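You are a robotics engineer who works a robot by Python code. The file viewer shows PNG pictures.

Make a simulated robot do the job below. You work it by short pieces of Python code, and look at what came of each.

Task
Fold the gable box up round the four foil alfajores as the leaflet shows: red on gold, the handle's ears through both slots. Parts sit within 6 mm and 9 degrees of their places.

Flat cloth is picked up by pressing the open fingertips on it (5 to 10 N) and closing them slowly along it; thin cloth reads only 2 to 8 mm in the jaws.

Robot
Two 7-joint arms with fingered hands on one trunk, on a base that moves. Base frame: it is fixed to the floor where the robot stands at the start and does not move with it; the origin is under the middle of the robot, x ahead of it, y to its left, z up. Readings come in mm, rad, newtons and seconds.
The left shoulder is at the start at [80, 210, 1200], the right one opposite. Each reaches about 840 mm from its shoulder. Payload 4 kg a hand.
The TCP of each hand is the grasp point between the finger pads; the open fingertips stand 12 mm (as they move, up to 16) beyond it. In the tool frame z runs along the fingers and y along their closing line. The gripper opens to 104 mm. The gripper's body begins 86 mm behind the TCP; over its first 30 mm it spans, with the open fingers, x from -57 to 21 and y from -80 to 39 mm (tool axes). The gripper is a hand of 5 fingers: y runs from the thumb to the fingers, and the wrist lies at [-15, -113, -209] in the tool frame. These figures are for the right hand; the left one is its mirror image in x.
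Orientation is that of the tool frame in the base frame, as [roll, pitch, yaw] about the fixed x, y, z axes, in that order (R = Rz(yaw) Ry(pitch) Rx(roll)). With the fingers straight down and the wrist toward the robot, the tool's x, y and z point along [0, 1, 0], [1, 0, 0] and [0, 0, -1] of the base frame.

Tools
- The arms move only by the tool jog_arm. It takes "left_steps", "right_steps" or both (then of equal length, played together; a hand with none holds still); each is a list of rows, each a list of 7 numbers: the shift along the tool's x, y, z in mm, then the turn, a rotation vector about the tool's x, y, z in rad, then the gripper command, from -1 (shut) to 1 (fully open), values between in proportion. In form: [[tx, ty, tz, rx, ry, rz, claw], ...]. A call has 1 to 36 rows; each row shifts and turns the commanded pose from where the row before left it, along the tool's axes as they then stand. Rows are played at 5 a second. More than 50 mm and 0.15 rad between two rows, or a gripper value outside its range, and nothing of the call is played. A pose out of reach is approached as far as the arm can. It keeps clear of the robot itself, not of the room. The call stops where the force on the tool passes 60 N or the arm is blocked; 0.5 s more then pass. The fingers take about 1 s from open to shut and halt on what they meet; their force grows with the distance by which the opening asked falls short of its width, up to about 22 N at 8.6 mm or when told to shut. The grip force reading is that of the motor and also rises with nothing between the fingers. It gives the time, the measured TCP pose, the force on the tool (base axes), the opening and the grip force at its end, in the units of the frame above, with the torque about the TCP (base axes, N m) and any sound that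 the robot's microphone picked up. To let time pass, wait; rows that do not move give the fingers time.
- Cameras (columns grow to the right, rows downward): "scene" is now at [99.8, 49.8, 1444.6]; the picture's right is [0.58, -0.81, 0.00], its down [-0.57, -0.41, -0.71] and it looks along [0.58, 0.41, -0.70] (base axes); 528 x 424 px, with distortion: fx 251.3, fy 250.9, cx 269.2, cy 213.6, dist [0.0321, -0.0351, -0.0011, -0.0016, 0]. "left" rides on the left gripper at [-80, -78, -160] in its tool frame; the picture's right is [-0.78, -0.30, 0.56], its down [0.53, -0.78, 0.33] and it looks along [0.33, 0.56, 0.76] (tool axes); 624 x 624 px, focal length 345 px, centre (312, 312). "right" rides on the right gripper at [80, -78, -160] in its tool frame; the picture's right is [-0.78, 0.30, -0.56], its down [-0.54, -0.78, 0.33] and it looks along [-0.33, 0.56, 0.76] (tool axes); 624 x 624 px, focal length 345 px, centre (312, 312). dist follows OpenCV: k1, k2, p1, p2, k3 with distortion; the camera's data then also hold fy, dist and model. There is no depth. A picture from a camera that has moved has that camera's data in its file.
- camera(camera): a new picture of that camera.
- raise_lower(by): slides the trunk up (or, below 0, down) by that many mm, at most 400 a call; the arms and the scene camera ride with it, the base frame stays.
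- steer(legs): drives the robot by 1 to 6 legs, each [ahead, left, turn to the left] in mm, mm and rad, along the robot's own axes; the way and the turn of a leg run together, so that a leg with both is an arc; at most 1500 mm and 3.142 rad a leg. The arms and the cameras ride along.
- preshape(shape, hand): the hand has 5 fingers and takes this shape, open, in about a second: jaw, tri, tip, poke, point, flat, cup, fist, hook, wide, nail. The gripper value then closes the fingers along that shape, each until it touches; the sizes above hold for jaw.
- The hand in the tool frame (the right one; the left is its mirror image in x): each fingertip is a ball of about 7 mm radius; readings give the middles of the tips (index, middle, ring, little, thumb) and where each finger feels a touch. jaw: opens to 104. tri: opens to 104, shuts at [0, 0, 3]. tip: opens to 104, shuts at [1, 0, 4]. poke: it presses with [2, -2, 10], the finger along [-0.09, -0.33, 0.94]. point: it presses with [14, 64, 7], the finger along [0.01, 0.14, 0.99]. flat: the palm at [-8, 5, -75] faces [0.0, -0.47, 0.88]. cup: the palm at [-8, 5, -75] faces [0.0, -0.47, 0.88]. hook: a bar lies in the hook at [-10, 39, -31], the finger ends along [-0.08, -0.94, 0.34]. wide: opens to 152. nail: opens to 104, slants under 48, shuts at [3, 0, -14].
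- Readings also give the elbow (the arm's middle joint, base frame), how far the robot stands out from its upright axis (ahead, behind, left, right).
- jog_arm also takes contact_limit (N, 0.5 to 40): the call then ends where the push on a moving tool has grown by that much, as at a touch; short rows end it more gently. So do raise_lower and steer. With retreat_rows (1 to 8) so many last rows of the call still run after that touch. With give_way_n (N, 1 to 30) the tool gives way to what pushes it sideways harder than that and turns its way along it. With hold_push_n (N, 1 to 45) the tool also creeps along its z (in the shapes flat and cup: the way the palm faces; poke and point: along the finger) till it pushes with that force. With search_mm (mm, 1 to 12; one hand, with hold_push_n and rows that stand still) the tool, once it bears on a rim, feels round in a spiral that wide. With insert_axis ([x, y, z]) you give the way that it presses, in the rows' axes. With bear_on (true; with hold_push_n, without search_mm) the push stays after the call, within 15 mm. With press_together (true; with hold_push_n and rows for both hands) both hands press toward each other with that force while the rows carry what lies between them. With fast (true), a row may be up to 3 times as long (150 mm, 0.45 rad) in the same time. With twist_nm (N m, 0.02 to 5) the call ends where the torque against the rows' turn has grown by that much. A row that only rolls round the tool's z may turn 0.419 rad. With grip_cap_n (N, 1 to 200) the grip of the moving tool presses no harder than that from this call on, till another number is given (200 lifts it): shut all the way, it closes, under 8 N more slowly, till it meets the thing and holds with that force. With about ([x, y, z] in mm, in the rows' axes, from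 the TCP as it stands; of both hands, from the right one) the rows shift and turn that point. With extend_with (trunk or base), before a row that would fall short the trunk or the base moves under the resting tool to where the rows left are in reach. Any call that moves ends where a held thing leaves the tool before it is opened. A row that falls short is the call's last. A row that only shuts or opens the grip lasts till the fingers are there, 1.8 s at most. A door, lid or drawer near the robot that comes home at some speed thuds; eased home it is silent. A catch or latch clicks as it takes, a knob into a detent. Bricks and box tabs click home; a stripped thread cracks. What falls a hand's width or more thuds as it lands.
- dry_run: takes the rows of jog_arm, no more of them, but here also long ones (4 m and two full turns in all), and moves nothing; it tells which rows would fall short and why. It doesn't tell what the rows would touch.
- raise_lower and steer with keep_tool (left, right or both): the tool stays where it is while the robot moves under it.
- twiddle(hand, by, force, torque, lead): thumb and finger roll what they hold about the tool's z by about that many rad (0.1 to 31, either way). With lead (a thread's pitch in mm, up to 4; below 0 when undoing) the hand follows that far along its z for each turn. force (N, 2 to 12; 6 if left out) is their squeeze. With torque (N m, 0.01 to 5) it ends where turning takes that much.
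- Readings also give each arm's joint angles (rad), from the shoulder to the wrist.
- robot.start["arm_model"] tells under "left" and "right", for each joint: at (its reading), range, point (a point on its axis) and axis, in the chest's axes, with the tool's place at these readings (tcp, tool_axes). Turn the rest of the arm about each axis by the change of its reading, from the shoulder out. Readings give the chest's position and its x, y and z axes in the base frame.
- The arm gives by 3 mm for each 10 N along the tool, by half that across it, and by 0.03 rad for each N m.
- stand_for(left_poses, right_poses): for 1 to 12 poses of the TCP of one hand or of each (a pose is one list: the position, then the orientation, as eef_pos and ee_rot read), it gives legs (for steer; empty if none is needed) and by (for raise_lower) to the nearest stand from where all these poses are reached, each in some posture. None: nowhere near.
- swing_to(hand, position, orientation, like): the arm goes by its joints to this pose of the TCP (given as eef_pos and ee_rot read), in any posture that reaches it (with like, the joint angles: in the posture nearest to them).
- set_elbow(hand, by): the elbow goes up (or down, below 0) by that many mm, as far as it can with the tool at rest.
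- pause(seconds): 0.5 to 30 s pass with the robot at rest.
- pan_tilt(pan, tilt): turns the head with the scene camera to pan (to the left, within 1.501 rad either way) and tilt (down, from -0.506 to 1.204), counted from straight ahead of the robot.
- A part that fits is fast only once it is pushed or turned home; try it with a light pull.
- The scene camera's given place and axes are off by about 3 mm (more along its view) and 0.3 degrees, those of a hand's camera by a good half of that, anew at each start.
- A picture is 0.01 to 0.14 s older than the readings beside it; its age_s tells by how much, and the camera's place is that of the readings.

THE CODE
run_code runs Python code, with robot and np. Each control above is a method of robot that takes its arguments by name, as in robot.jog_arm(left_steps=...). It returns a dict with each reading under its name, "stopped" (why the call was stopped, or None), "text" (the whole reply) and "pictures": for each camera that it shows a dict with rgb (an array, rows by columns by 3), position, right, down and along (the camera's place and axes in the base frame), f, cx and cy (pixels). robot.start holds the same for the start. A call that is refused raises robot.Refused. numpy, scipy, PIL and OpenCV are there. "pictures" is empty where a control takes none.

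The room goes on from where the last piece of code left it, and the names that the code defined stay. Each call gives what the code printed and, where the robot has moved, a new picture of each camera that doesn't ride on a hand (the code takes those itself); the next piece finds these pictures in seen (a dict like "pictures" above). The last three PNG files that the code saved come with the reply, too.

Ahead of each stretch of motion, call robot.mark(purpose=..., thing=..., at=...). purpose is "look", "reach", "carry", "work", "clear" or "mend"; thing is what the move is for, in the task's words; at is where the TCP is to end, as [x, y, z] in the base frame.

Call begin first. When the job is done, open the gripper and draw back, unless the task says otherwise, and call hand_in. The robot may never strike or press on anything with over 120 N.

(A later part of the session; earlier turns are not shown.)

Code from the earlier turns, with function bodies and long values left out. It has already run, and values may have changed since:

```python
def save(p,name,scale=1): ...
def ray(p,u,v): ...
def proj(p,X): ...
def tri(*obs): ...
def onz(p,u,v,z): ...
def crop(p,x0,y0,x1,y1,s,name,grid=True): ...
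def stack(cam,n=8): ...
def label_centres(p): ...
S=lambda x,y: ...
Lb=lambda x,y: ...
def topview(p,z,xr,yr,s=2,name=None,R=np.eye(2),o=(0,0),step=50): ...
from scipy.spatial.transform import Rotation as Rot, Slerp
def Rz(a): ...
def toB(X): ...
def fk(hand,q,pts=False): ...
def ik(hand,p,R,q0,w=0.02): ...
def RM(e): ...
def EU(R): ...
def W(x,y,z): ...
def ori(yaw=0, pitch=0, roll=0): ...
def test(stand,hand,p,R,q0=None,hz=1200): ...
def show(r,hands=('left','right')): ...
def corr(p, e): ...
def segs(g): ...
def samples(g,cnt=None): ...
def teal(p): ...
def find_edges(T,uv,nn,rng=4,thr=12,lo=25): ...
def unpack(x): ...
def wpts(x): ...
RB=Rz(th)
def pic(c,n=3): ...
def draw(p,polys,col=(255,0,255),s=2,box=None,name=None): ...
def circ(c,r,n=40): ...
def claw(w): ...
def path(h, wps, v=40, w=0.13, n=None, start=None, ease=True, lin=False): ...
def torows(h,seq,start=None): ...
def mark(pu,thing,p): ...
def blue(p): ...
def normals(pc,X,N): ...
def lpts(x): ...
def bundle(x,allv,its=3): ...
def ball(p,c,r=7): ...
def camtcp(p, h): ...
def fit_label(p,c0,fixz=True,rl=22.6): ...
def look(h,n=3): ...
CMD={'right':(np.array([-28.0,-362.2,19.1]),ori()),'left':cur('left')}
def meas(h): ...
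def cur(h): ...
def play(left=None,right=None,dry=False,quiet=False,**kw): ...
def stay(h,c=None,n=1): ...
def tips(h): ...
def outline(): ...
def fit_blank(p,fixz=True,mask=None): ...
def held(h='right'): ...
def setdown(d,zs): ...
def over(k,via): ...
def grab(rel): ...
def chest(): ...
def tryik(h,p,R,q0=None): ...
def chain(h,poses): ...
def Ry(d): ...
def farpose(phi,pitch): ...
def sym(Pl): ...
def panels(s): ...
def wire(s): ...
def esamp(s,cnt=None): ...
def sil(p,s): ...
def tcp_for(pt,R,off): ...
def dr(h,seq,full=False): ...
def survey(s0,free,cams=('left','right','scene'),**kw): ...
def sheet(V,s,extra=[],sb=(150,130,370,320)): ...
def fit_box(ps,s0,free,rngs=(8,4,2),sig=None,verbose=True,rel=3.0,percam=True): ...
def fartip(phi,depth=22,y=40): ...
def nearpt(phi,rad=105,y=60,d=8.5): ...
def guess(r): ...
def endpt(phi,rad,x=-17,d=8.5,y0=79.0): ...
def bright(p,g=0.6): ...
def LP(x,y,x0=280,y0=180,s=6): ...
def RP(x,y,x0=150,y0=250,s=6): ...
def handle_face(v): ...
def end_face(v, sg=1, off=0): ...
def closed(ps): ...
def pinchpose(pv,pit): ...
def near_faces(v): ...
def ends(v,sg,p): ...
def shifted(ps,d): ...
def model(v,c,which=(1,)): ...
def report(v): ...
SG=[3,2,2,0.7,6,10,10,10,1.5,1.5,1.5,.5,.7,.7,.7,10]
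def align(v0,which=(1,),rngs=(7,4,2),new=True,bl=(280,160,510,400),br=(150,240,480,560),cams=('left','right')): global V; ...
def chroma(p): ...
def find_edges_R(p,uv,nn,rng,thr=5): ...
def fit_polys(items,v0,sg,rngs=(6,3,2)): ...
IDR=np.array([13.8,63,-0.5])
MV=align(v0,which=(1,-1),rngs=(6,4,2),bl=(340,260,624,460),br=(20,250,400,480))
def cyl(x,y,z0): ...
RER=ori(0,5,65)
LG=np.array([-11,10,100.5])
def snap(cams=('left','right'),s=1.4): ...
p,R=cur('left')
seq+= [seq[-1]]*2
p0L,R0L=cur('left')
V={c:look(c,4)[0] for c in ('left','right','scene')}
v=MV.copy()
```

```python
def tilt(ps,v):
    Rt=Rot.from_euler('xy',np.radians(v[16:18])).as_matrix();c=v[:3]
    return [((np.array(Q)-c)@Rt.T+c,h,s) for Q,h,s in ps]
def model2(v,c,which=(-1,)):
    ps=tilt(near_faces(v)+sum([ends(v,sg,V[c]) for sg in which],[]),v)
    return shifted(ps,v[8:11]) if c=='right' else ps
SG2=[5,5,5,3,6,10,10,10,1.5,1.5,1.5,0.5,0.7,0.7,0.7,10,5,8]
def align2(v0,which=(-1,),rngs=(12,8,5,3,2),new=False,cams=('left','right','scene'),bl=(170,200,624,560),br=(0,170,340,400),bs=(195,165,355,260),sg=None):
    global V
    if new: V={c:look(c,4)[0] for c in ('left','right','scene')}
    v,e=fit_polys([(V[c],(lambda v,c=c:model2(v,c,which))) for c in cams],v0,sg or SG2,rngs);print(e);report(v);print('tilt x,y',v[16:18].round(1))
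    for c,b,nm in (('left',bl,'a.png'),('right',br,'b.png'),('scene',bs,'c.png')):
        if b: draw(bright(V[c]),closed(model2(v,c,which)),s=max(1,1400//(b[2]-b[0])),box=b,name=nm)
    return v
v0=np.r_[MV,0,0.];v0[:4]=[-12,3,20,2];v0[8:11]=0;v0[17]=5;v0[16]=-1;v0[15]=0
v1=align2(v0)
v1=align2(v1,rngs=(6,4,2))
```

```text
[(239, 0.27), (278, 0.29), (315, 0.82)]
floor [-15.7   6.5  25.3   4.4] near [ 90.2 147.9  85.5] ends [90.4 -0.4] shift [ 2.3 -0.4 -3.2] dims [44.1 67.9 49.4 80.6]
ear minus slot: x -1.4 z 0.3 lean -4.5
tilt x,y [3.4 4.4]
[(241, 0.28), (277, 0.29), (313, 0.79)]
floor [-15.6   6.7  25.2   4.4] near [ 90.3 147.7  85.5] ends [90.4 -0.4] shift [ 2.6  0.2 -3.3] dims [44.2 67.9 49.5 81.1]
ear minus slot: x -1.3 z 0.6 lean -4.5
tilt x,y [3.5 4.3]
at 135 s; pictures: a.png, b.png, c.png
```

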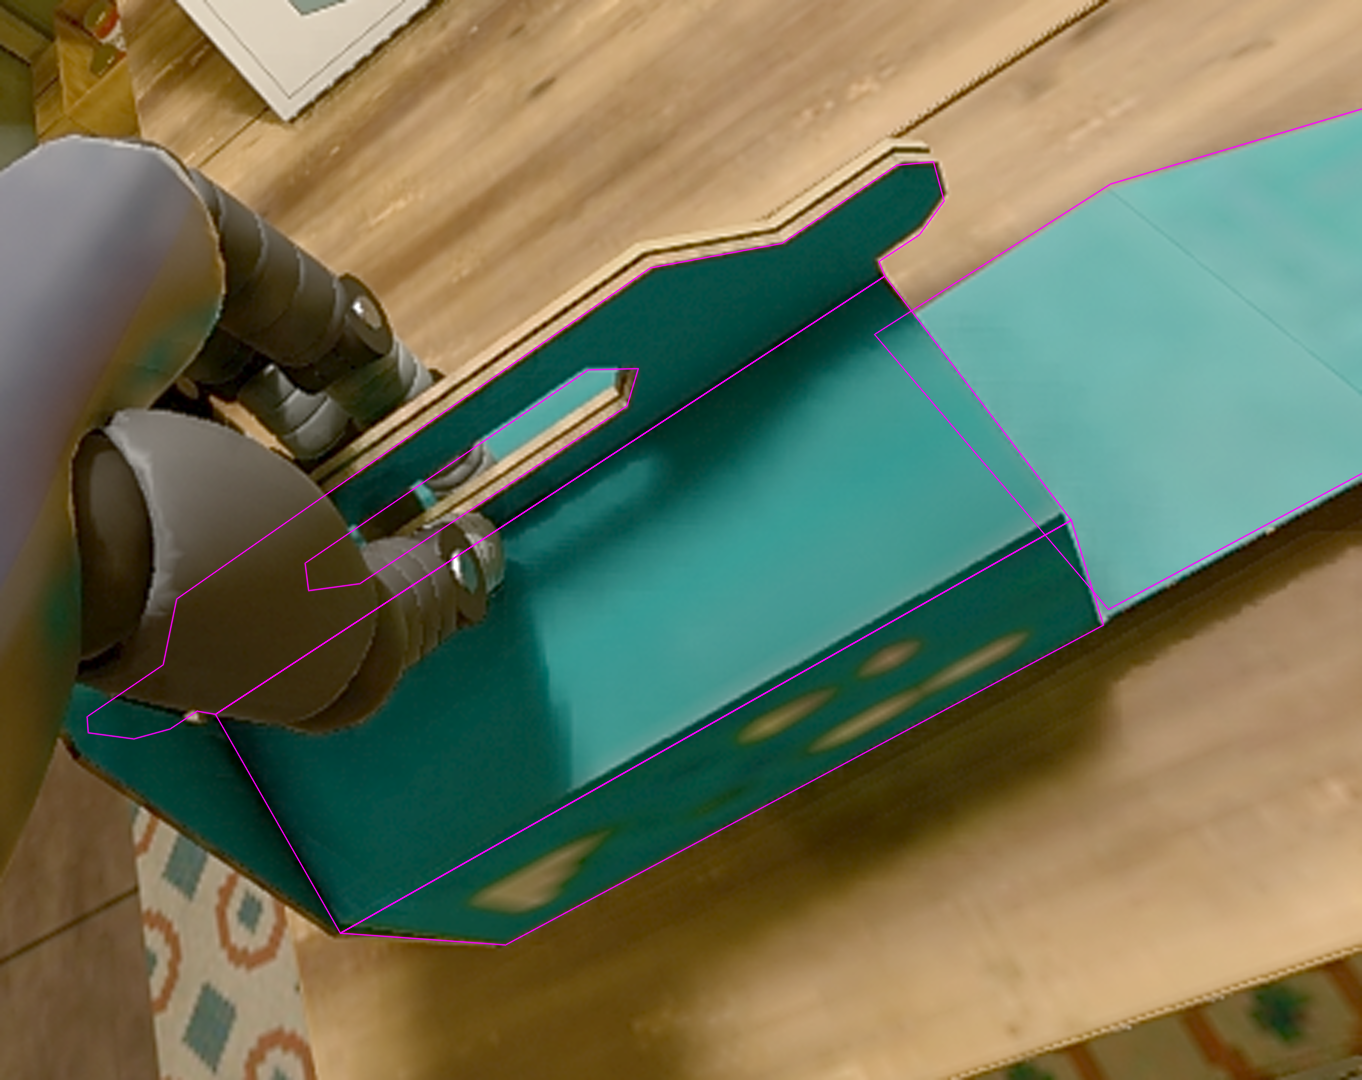

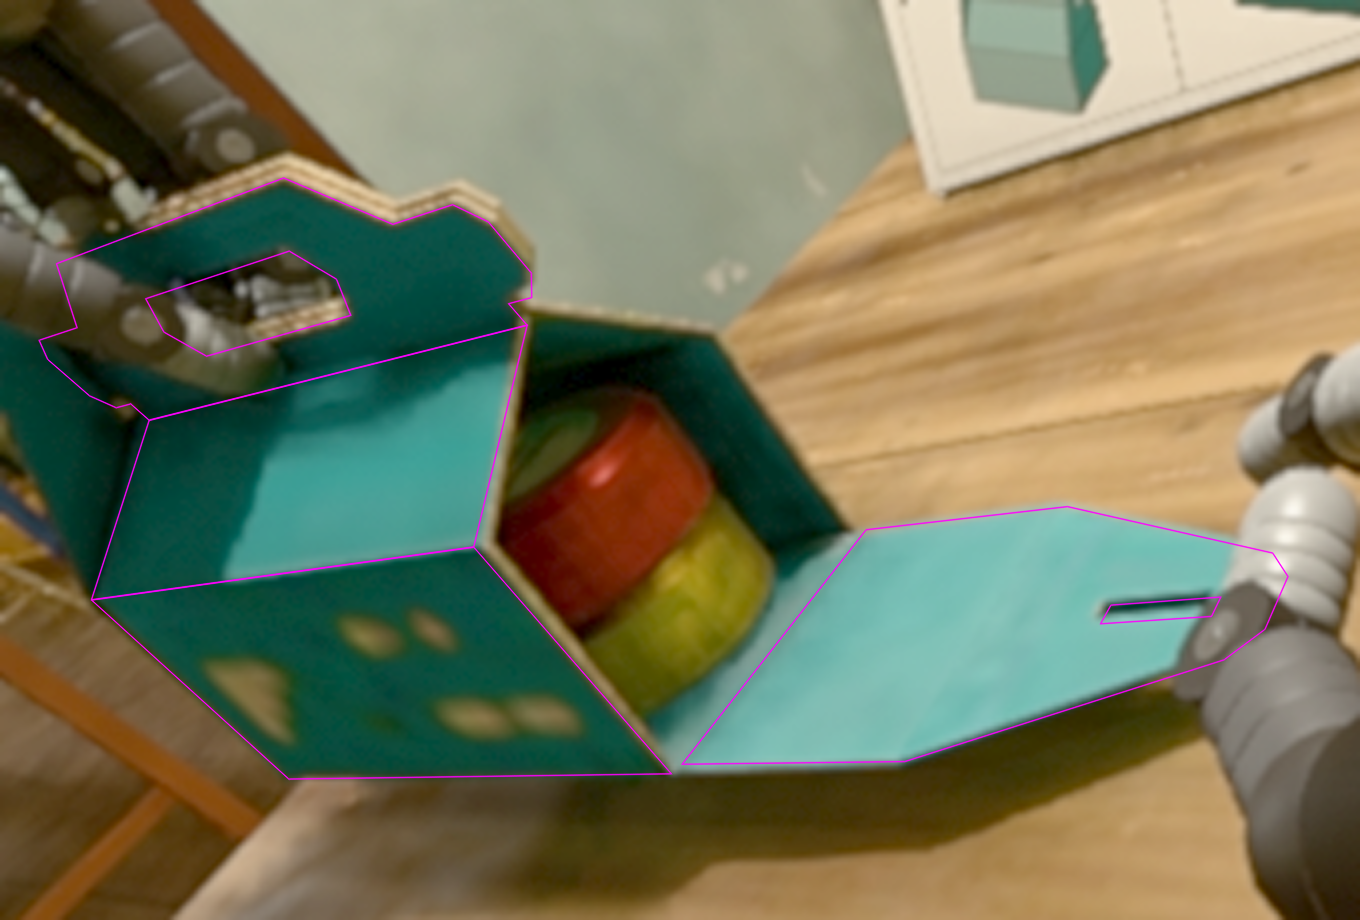

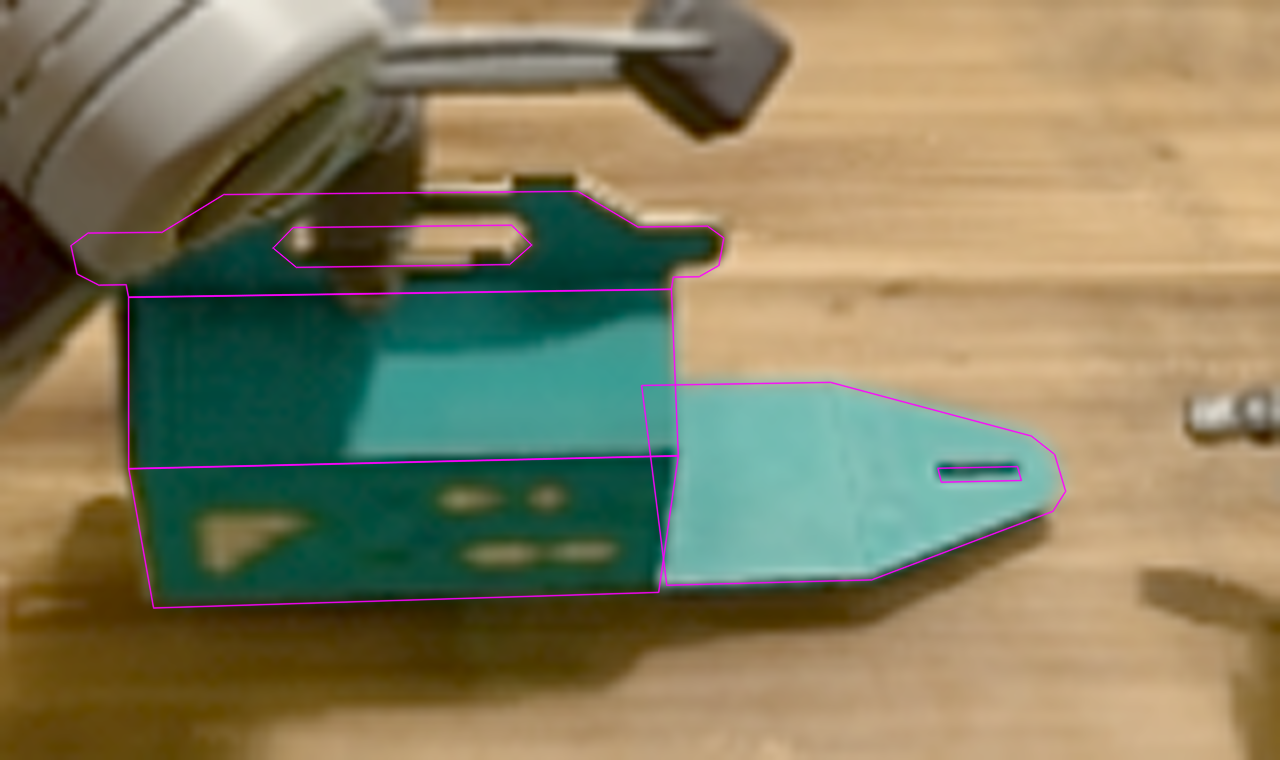

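```python
def boxR(v): return Rot.from_euler('xy',np.radians(v[16:18])).as_matrix()@Rz(np.radians(v[3]))
def hand_for(v,c,yaw=-0.5,tx=0,ty=0):
    # left-hand pose that brings the held box (fit v) to floor centre c, level
    dR=Rot.from_euler('xy',np.radians([tx,ty])).as_matrix()@Rz(np.radians(yaw))@boxR(v).T
    pm,Rm=meas('left');pc,Rc=cur('left')
    return np.array(c,float)+dR@(pm-v[:3])+(pc-pm)*0, RB@dR@RB.T@Rc
pL,RL=hand_for(v1,(-8.3,-1.4,77))
print(pL.round(1),cur('left')[0].round(1))
sl=path('left',[(pL,RL,-1)],n=8)
print(dr('left',sl))
mark('work','box (lift by its handle to get under the end flap)',pL)
r=play(left=sl)
print(tips('left').round(1))
v0=v1.copy();v0[:4]=[-8.3,-1.4,77,-0.5];v0[16:18]=0
v2=align2(v0,new=True,br=(0,120,380,400))
```

```text
[ -9.    7.9 180. ] [ -9.7   9.8 128.6]
every row is in reach
t 137.4 stopped: None
  left B [ -9.6   9.4 179.3] F [-0.2 -0.3 -2.7] gap 4.0 gf 15.4 q [ 0.28  0.93 -0.84  2.    0.38 -1.9   0.77]
  left_touch [[-5.5, 3.0, 4.3], [9.4, 1.4, 2.3], [26.1, -0.7, -0.3], [41.9, 0.1, -12.8], [0.0, -1.5, 2.1]]
   err left [-0.6  1.5 -0.7] [0.2 0.1 0. ]
[[ -1.2   3.  176.4]
 [ -1.4  19.8 177.6]
 [ -0.8  35.3 178. ]
 [ -1.9  51.  189.3]
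 [-14.9   8.2 176.4]]
[(237, 0.21), (305, 0.26), (355, 0.35)]
floor [-7.9 -1.9 75.7 -0. ] near [ 91.1 145.4  85.8] ends [90.4  1. ] shift [ 0.5  0.9 -2.4] dims [42.1 68.2 50.  81.1]
ear minus slot: x 1.2 z 2.7 lean -4.2
tilt x,y [ 0.8 -0.2]
at 137 s; pictures: scene, a.png, b.png, c.png
```

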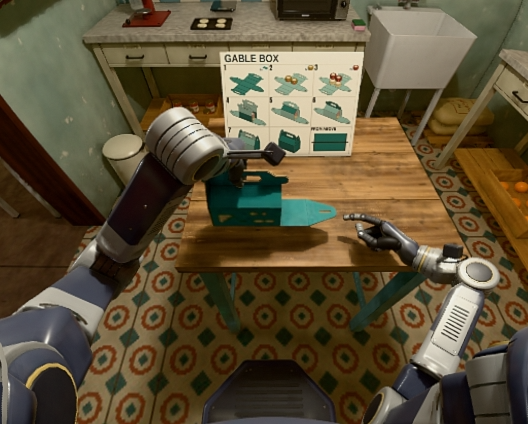

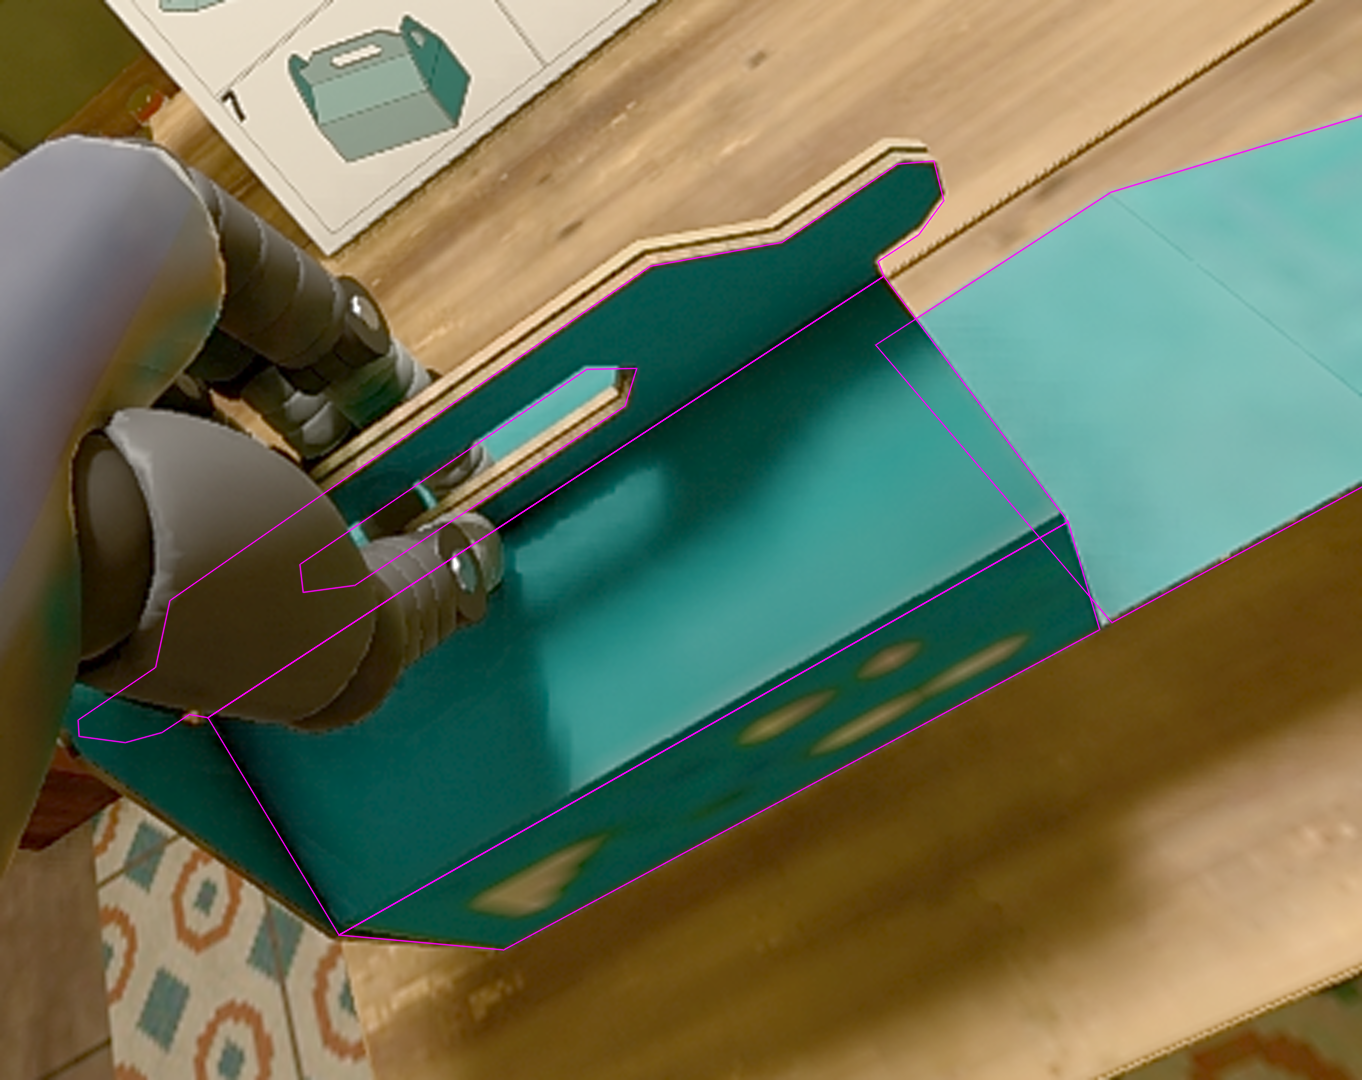

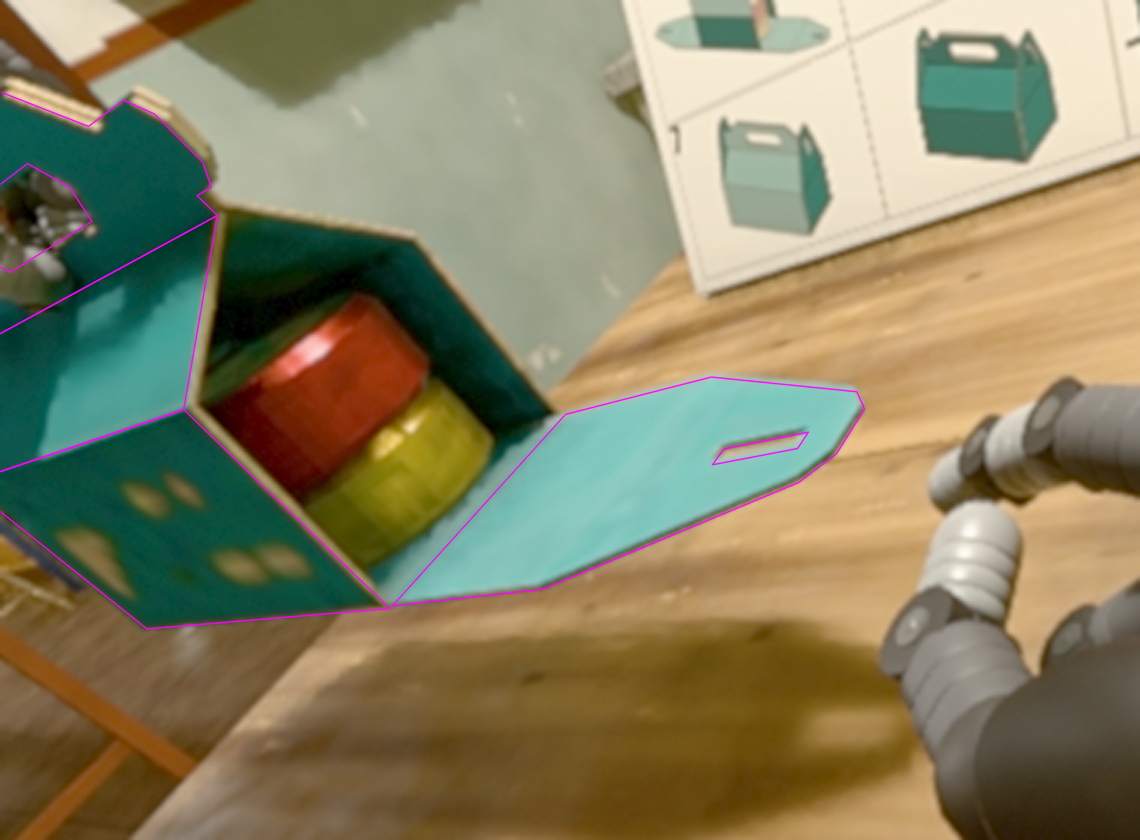

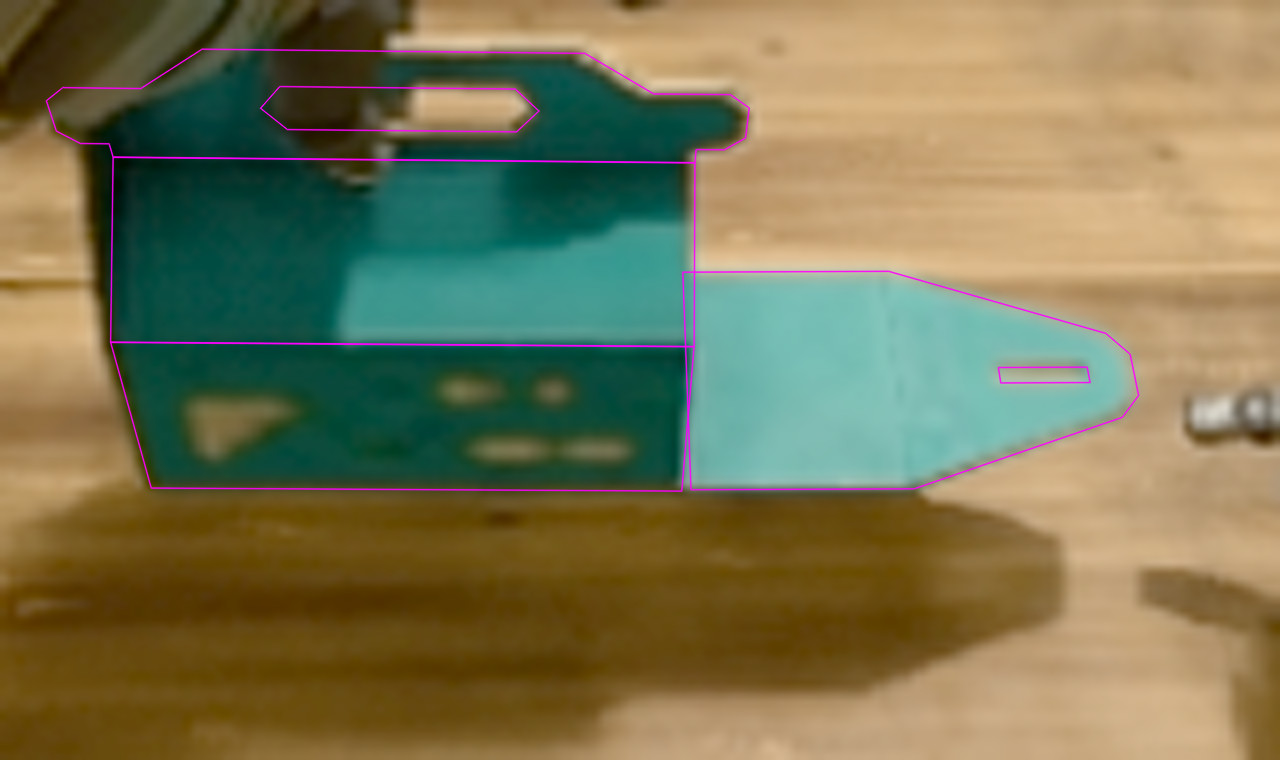

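```python
def rpt(phi,rad,lift=0,x=-17.5,d=8.5,y0=-82.0):
    f=np.radians(phi);return np.array([x,y0-rad*np.cos(f)-d*np.sin(f),-3+lift+rad*np.sin(f)-d*np.cos(f)])
def phi_for(z,lift,rad=122):
    from scipy.optimize import brentq
    return brentq(lambda a:rpt(a,rad,lift)[2]-z,-20,70)
pm,Rm=meas('right');pc,Rc=cur('right');CMD['right']=(0.5*(pm+pc),Rc)
pLup,RLh=cur('left');LIFT=77.4
t1=rpt(0,122,LIFT);t1[2]=58
s1=path('right',[(tcp_for(t1,RER,IDR),RER,1.0)],n=5)
l1=stay('left',n=4)
s2=[];l2=[]
for dz in (2,7,14,22,29,33,35):
    lf=LIFT-dz;a=max(0,phi_for(58,lf));q=rpt(a,122,lf);q[2]=58
    s2.append((tcp_for(q,RER,IDR),RER,1.0));l2.append((pLup-[0,0,dz],RLh,-1))
    print(dz,round(a,1),q.round(1))
sr=s1+s2[1:];sl=l1+l2
print(len(sr),len(sl))
play(left=sl,right=sr,dry=True)
```

```text
2 0 [ -17.5 -204.    58. ]
7 0 [ -17.5 -204.    58. ]
14 2.9 [ -17.5 -204.3   58. ]
22 6.6 [ -17.5 -204.2   58. ]
29 9.9 [ -17.5 -203.6   58. ]
33 11.8 [ -17.5 -203.2   58. ]
35 12.7 [ -17.5 -202.9   58. ]
11 11
every row is in reach
left fingertips at the last pose, as now bent (base frame): [[505.0, 555.0, 1007.0], [500.0, 570.0, 1008.0], [495.0, 585.0, 1009.0], [489.0, 600.0, 1020.0], [490.0, 555.0, 1007.0]]
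right fingertips at the last pose, as now bent (base frame): [[554.0, 355.0, 924.0], [509.0, 274.0, 920.0], [511.0, 263.0, 909.0], [515.0, 255.0, 899.0], [531.0, 323.0, 936.0]]
at 137 s; pictures: scene
```

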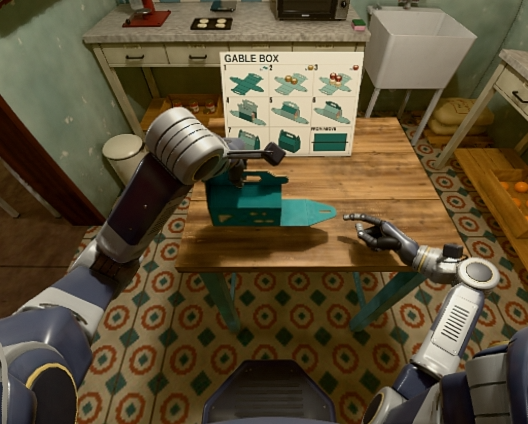

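```python
mark('work','right end wall (fold up)',sr[-1][0])
r=play(left=sl,right=sr,grip_cap_n=20)
print(tips('left').round(1));print(tips('right')[0].round(1))
v0=v2.copy();v0[2]-=35;v0[15]=11;v0[11:15]=MV[11:15]
v3=align2(v0,new=True,br=(0,120,380,420))
```

```text
t 140.1 stopped: None
  left B [ -8.5   8.5 144.3] F [ 0.4  0.1 -2.8] gap 1.9 gf 20.5 q [ 0.34  0.82 -0.93  2.01  0.3  -1.8   0.76]
  right B [ -80.7 -206.7   40.2] F [-0.9 -0.8  0.5] gap 95.9 gf 0.1 q [ 1.54 -0.12 -0.86  1.8   1.2  -1.6  -0.2 ]
  left_touch [[-10.6, 2.6, 4.4], [11.8, 1.5, 3.1], [27.0, -0.2, -1.5], [42.1, 0.0, -13.5], [-0.9, -3.3, 2.1]]
   err left [ 0.7  0.2 -0.5] [0.2 0.1 0. ]
   err right [-1.6  1.5  0.4] [ 0.2 -0.2 -0. ]
[[ -3.2  -1.9 142. ]
 [ -1.2  19.  142.5]
 [  0.4  34.3 143. ]
 [ -0.8  50.1 154.3]
 [-14.6   7.7 141.6]]
[ -20.5 -201.    58.8]
[(234, 0.23), (275, 0.28), (331, 0.3)]
floor [-7.9 -1.9 40.3 -2.2] near [ 89.4 146.8  84.5] ends [90.4 -0.3] shift [ 1.4  0.9 -1.4] dims [43.8 67.9 49.2 80. ]
ear minus slot: x -2.9 z 1.0 lean -5.5
tilt x,y [1.2 1.1]
at 140 s; pictures: scene, a.png, b.png, c.png
```

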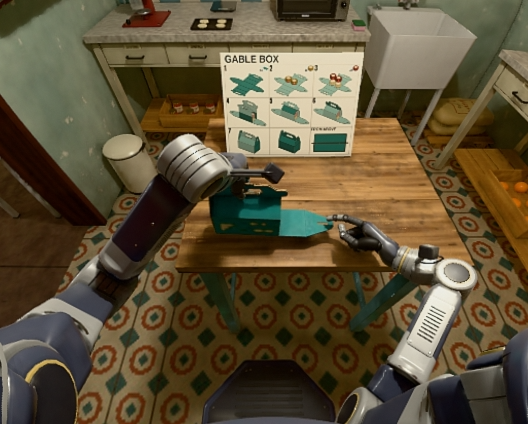

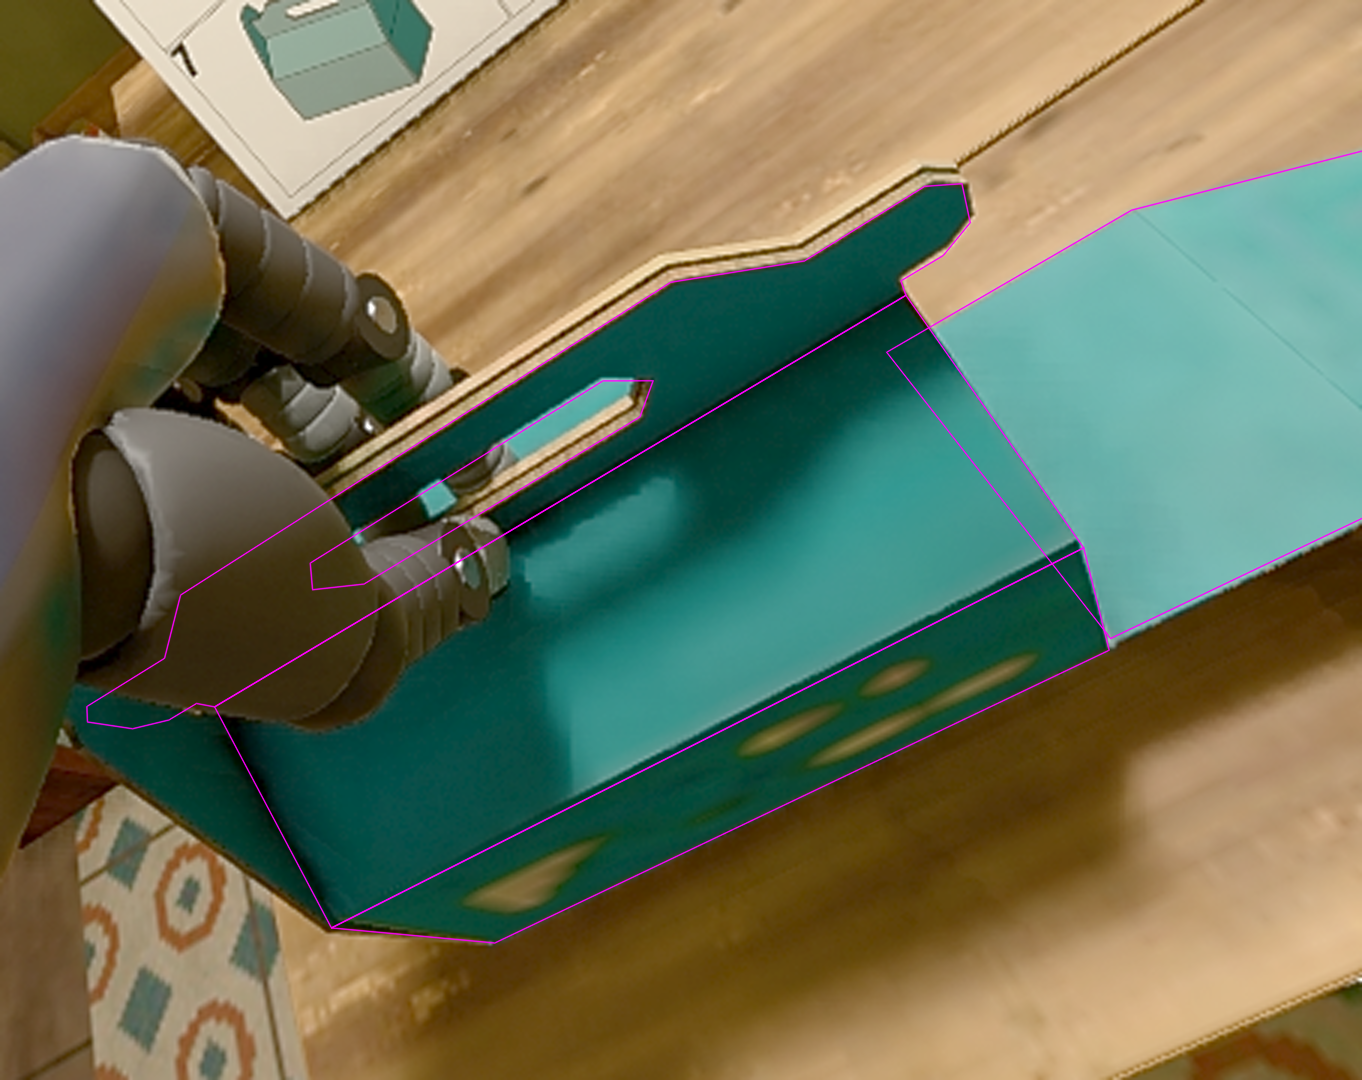

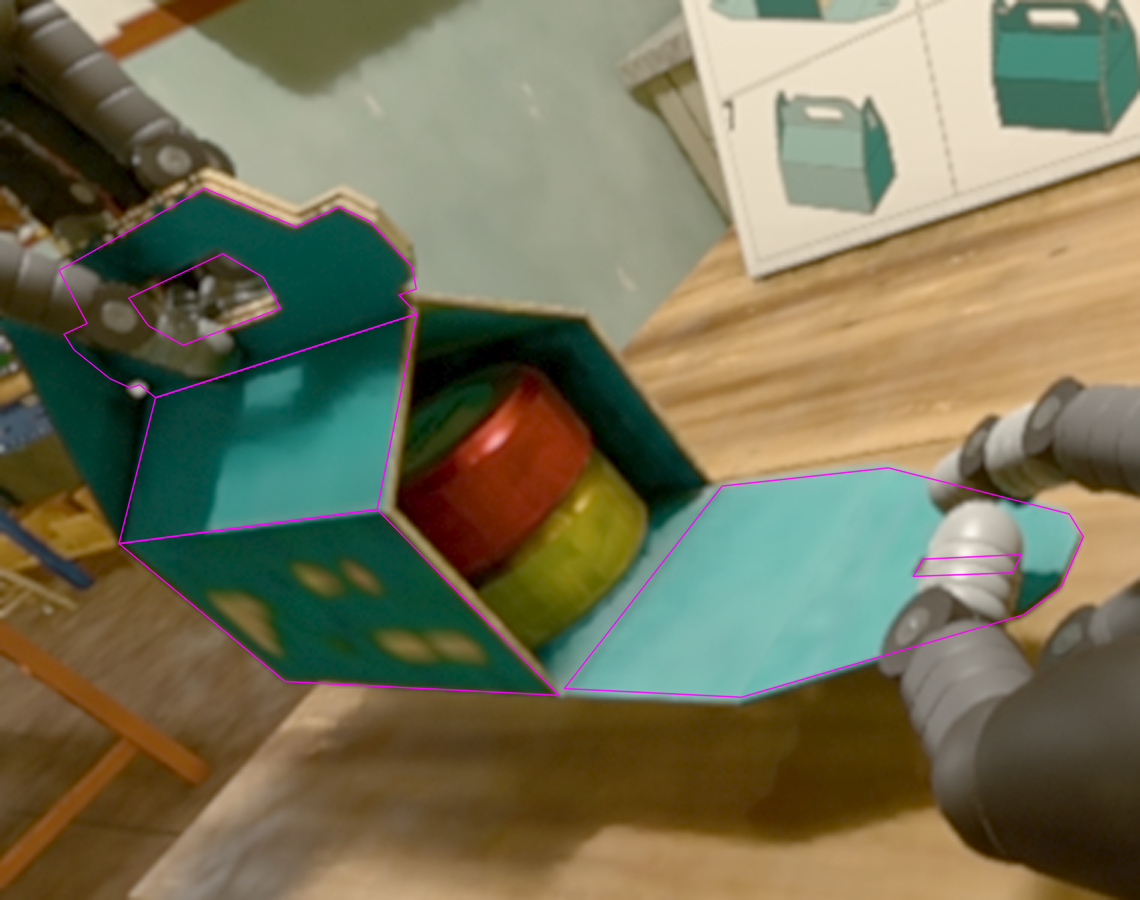

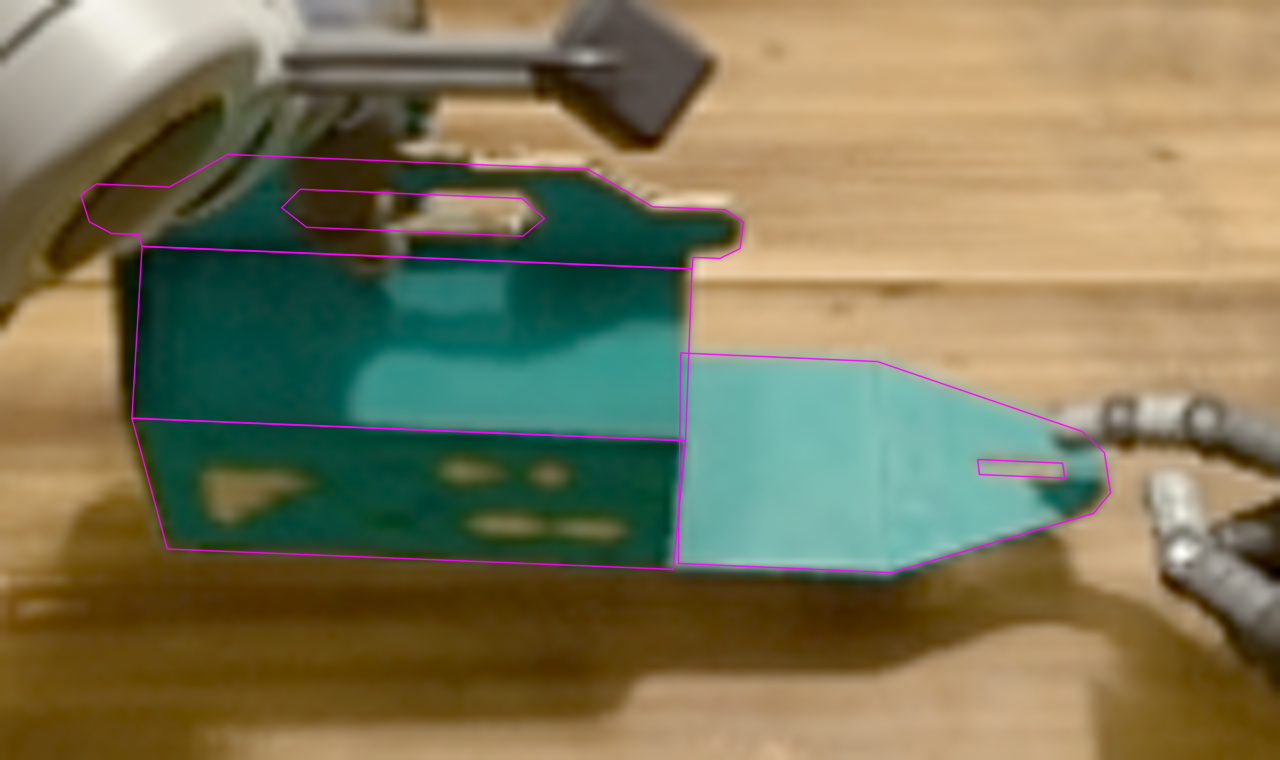

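```python
pm,Rm=meas('right');pc,Rc=cur('right');CMD['right']=(pm+0.25*(pc-pm),Rc)
RE2=ori(0,3,82)
pL,RL=hand_for(v3,(-8.3,-1.4,97))
q=np.array([-8.5,-240,73.])
sr=path('right',[(tcp_for((-17,-238,64),ori(0,4.3,71),IDR),ori(0,4.3,71),1.0),(tcp_for(q,RE2,IDR),RE2,1.0)],n=9,v=20,w=0.06)
sl=stay('left',n=3)+path('left',[(pL,RL,-1)],n=8)
for i in range(len(sl)):
    p,R,c=sr[min(i,len(sr)-1)];print((p+RB.T@R@np.array(IDR)).round(0),round(sl[i][0][2]-104,0))
play(left=sl,right=sr,dry=True)
# lowest corner of the hand's box at the waiting pose
p,R,c=sr[-1]
for nm,pt in (('fist',[-58,0,-55]),('fist2',[-58,-52,-129]),('wrist',[-15,-113,-209]),('thumb',[18.4,30.9,-27.3])): print(nm,(p+RB.T@R@np.array(pt)).round(0))
rest=[(tcp_for(t,RE2,IDR),RE2,1.0) for t in [(-8.5,-197,73),(-8.5,-170,73),(-8.5,-130,77),(-8.5,-89,79)]]
print(dr('right',sr+rest))
```

```text
[ -19. -208.   59.] 41.0
[ -18. -223.   61.] 41.0
[ -17. -236.   63.] 41.0
[ -16. -238.   65.] 44.0
[ -15. -239.   67.] 51.0
[ -13. -239.   69.] 60.0
[ -11. -240.   71.] 69.0
[  -9. -240.   72.] 78.0
[  -9. -240.   73.] 87.0
[  -9. -240.   73.] 94.0
[  -9. -240.   73.] 97.0
every row is in reach
left fingertips at the last pose, as now bent (base frame): [[502.0, 551.0, 1064.0], [496.0, 572.0, 1064.0], [491.0, 587.0, 1065.0], [484.0, 602.0, 1075.0], [487.0, 557.0, 1063.0]]
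right fingertips at the last pose, as now bent (base frame): [[577.0, 322.0, 939.0], [532.0, 244.0, 919.0], [533.0, 235.0, 905.0], [535.0, 230.0, 894.0], [556.0, 288.0, 945.0]]
fist [ -68. -304.    6.]
fist2 [-121. -377.   14.]
wrist [-184. -450.   64.]
thumb [ -41. -266.   80.]
every row is in reach
at 140 s; pictures: scene
```

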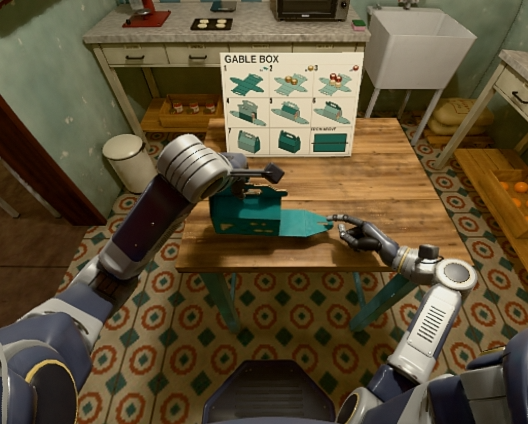

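```python
mark('mend','right end wall (get the finger under it again)',sr[-1][0])
r=play(left=sl,right=sr)
print(tips('left').round(1));print(tips('right').round(1))
v0=v3.copy();v0[:4]=[-8.3,-1.4,96.5,-0.5];v0[16:18]=0;v0[11:15]=MV[11:15];v0[4:7]=MV[4:7]
v4=align2(v0,new=True,br=(0,150,400,450),bs=(195,155,375,260))
```

```text
t 142.6 stopped: None
  left B [-11.8  11.5 199.6] F [ 0.2 -0.5 -3.5] gap 1.7 gf 19.9 q [ 0.27  0.99 -0.8   2.02  0.41 -1.95  0.8 ]
  right B [ -70.3 -241.6   55.9] F [ 0.3 -0.3 -0.3] gap 95.9 gf 0.1 q [ 1.51  0.06 -0.85  1.56  1.54 -1.58 -0.1 ]
  left_touch [[-3.9, 2.8, 3.8], [11.2, 2.3, 3.1], [27.3, 0.3, -0.9], [40.5, -0.6, -13.1], [1.5, -2.1, 2.5]]
   err left [-0.6  0.5 -1.1] [ 0.2  0.3 -0.2]
   err right [ 0.4 -0.2 -0. ] [ 0.1 -0.1  0.1]
[[ -4.2   7.  197.2]
 [ -3.6  21.  196.9]
 [ -5.3  38.  198.2]
 [ -6.4  53.9 209.3]
 [-18.7  12.7 197.7]]
[[  -9.5 -239.8   73.4]
 [ -77.  -299.    53.5]
 [ -78.6 -307.2   39.4]
 [ -79.5 -313.3   28.1]
 [ -40.6 -266.1   79.6]]
[(265, 0.14), (337, 0.35), (347, 0.29)]
floor [-12.3   9.3  96.5   4.1] near [ 90.2 146.2  85.7] ends [90.4  0.6] shift [ 0.  -1.  -3.8] dims [42.  68.2 50.1 80.7]
ear minus slot: x 0.6 z 2.3 lean -4.3
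tilt x,y [4.  0.8]
at 143 s; pictures: scene, a.png, b.png, c.png
```

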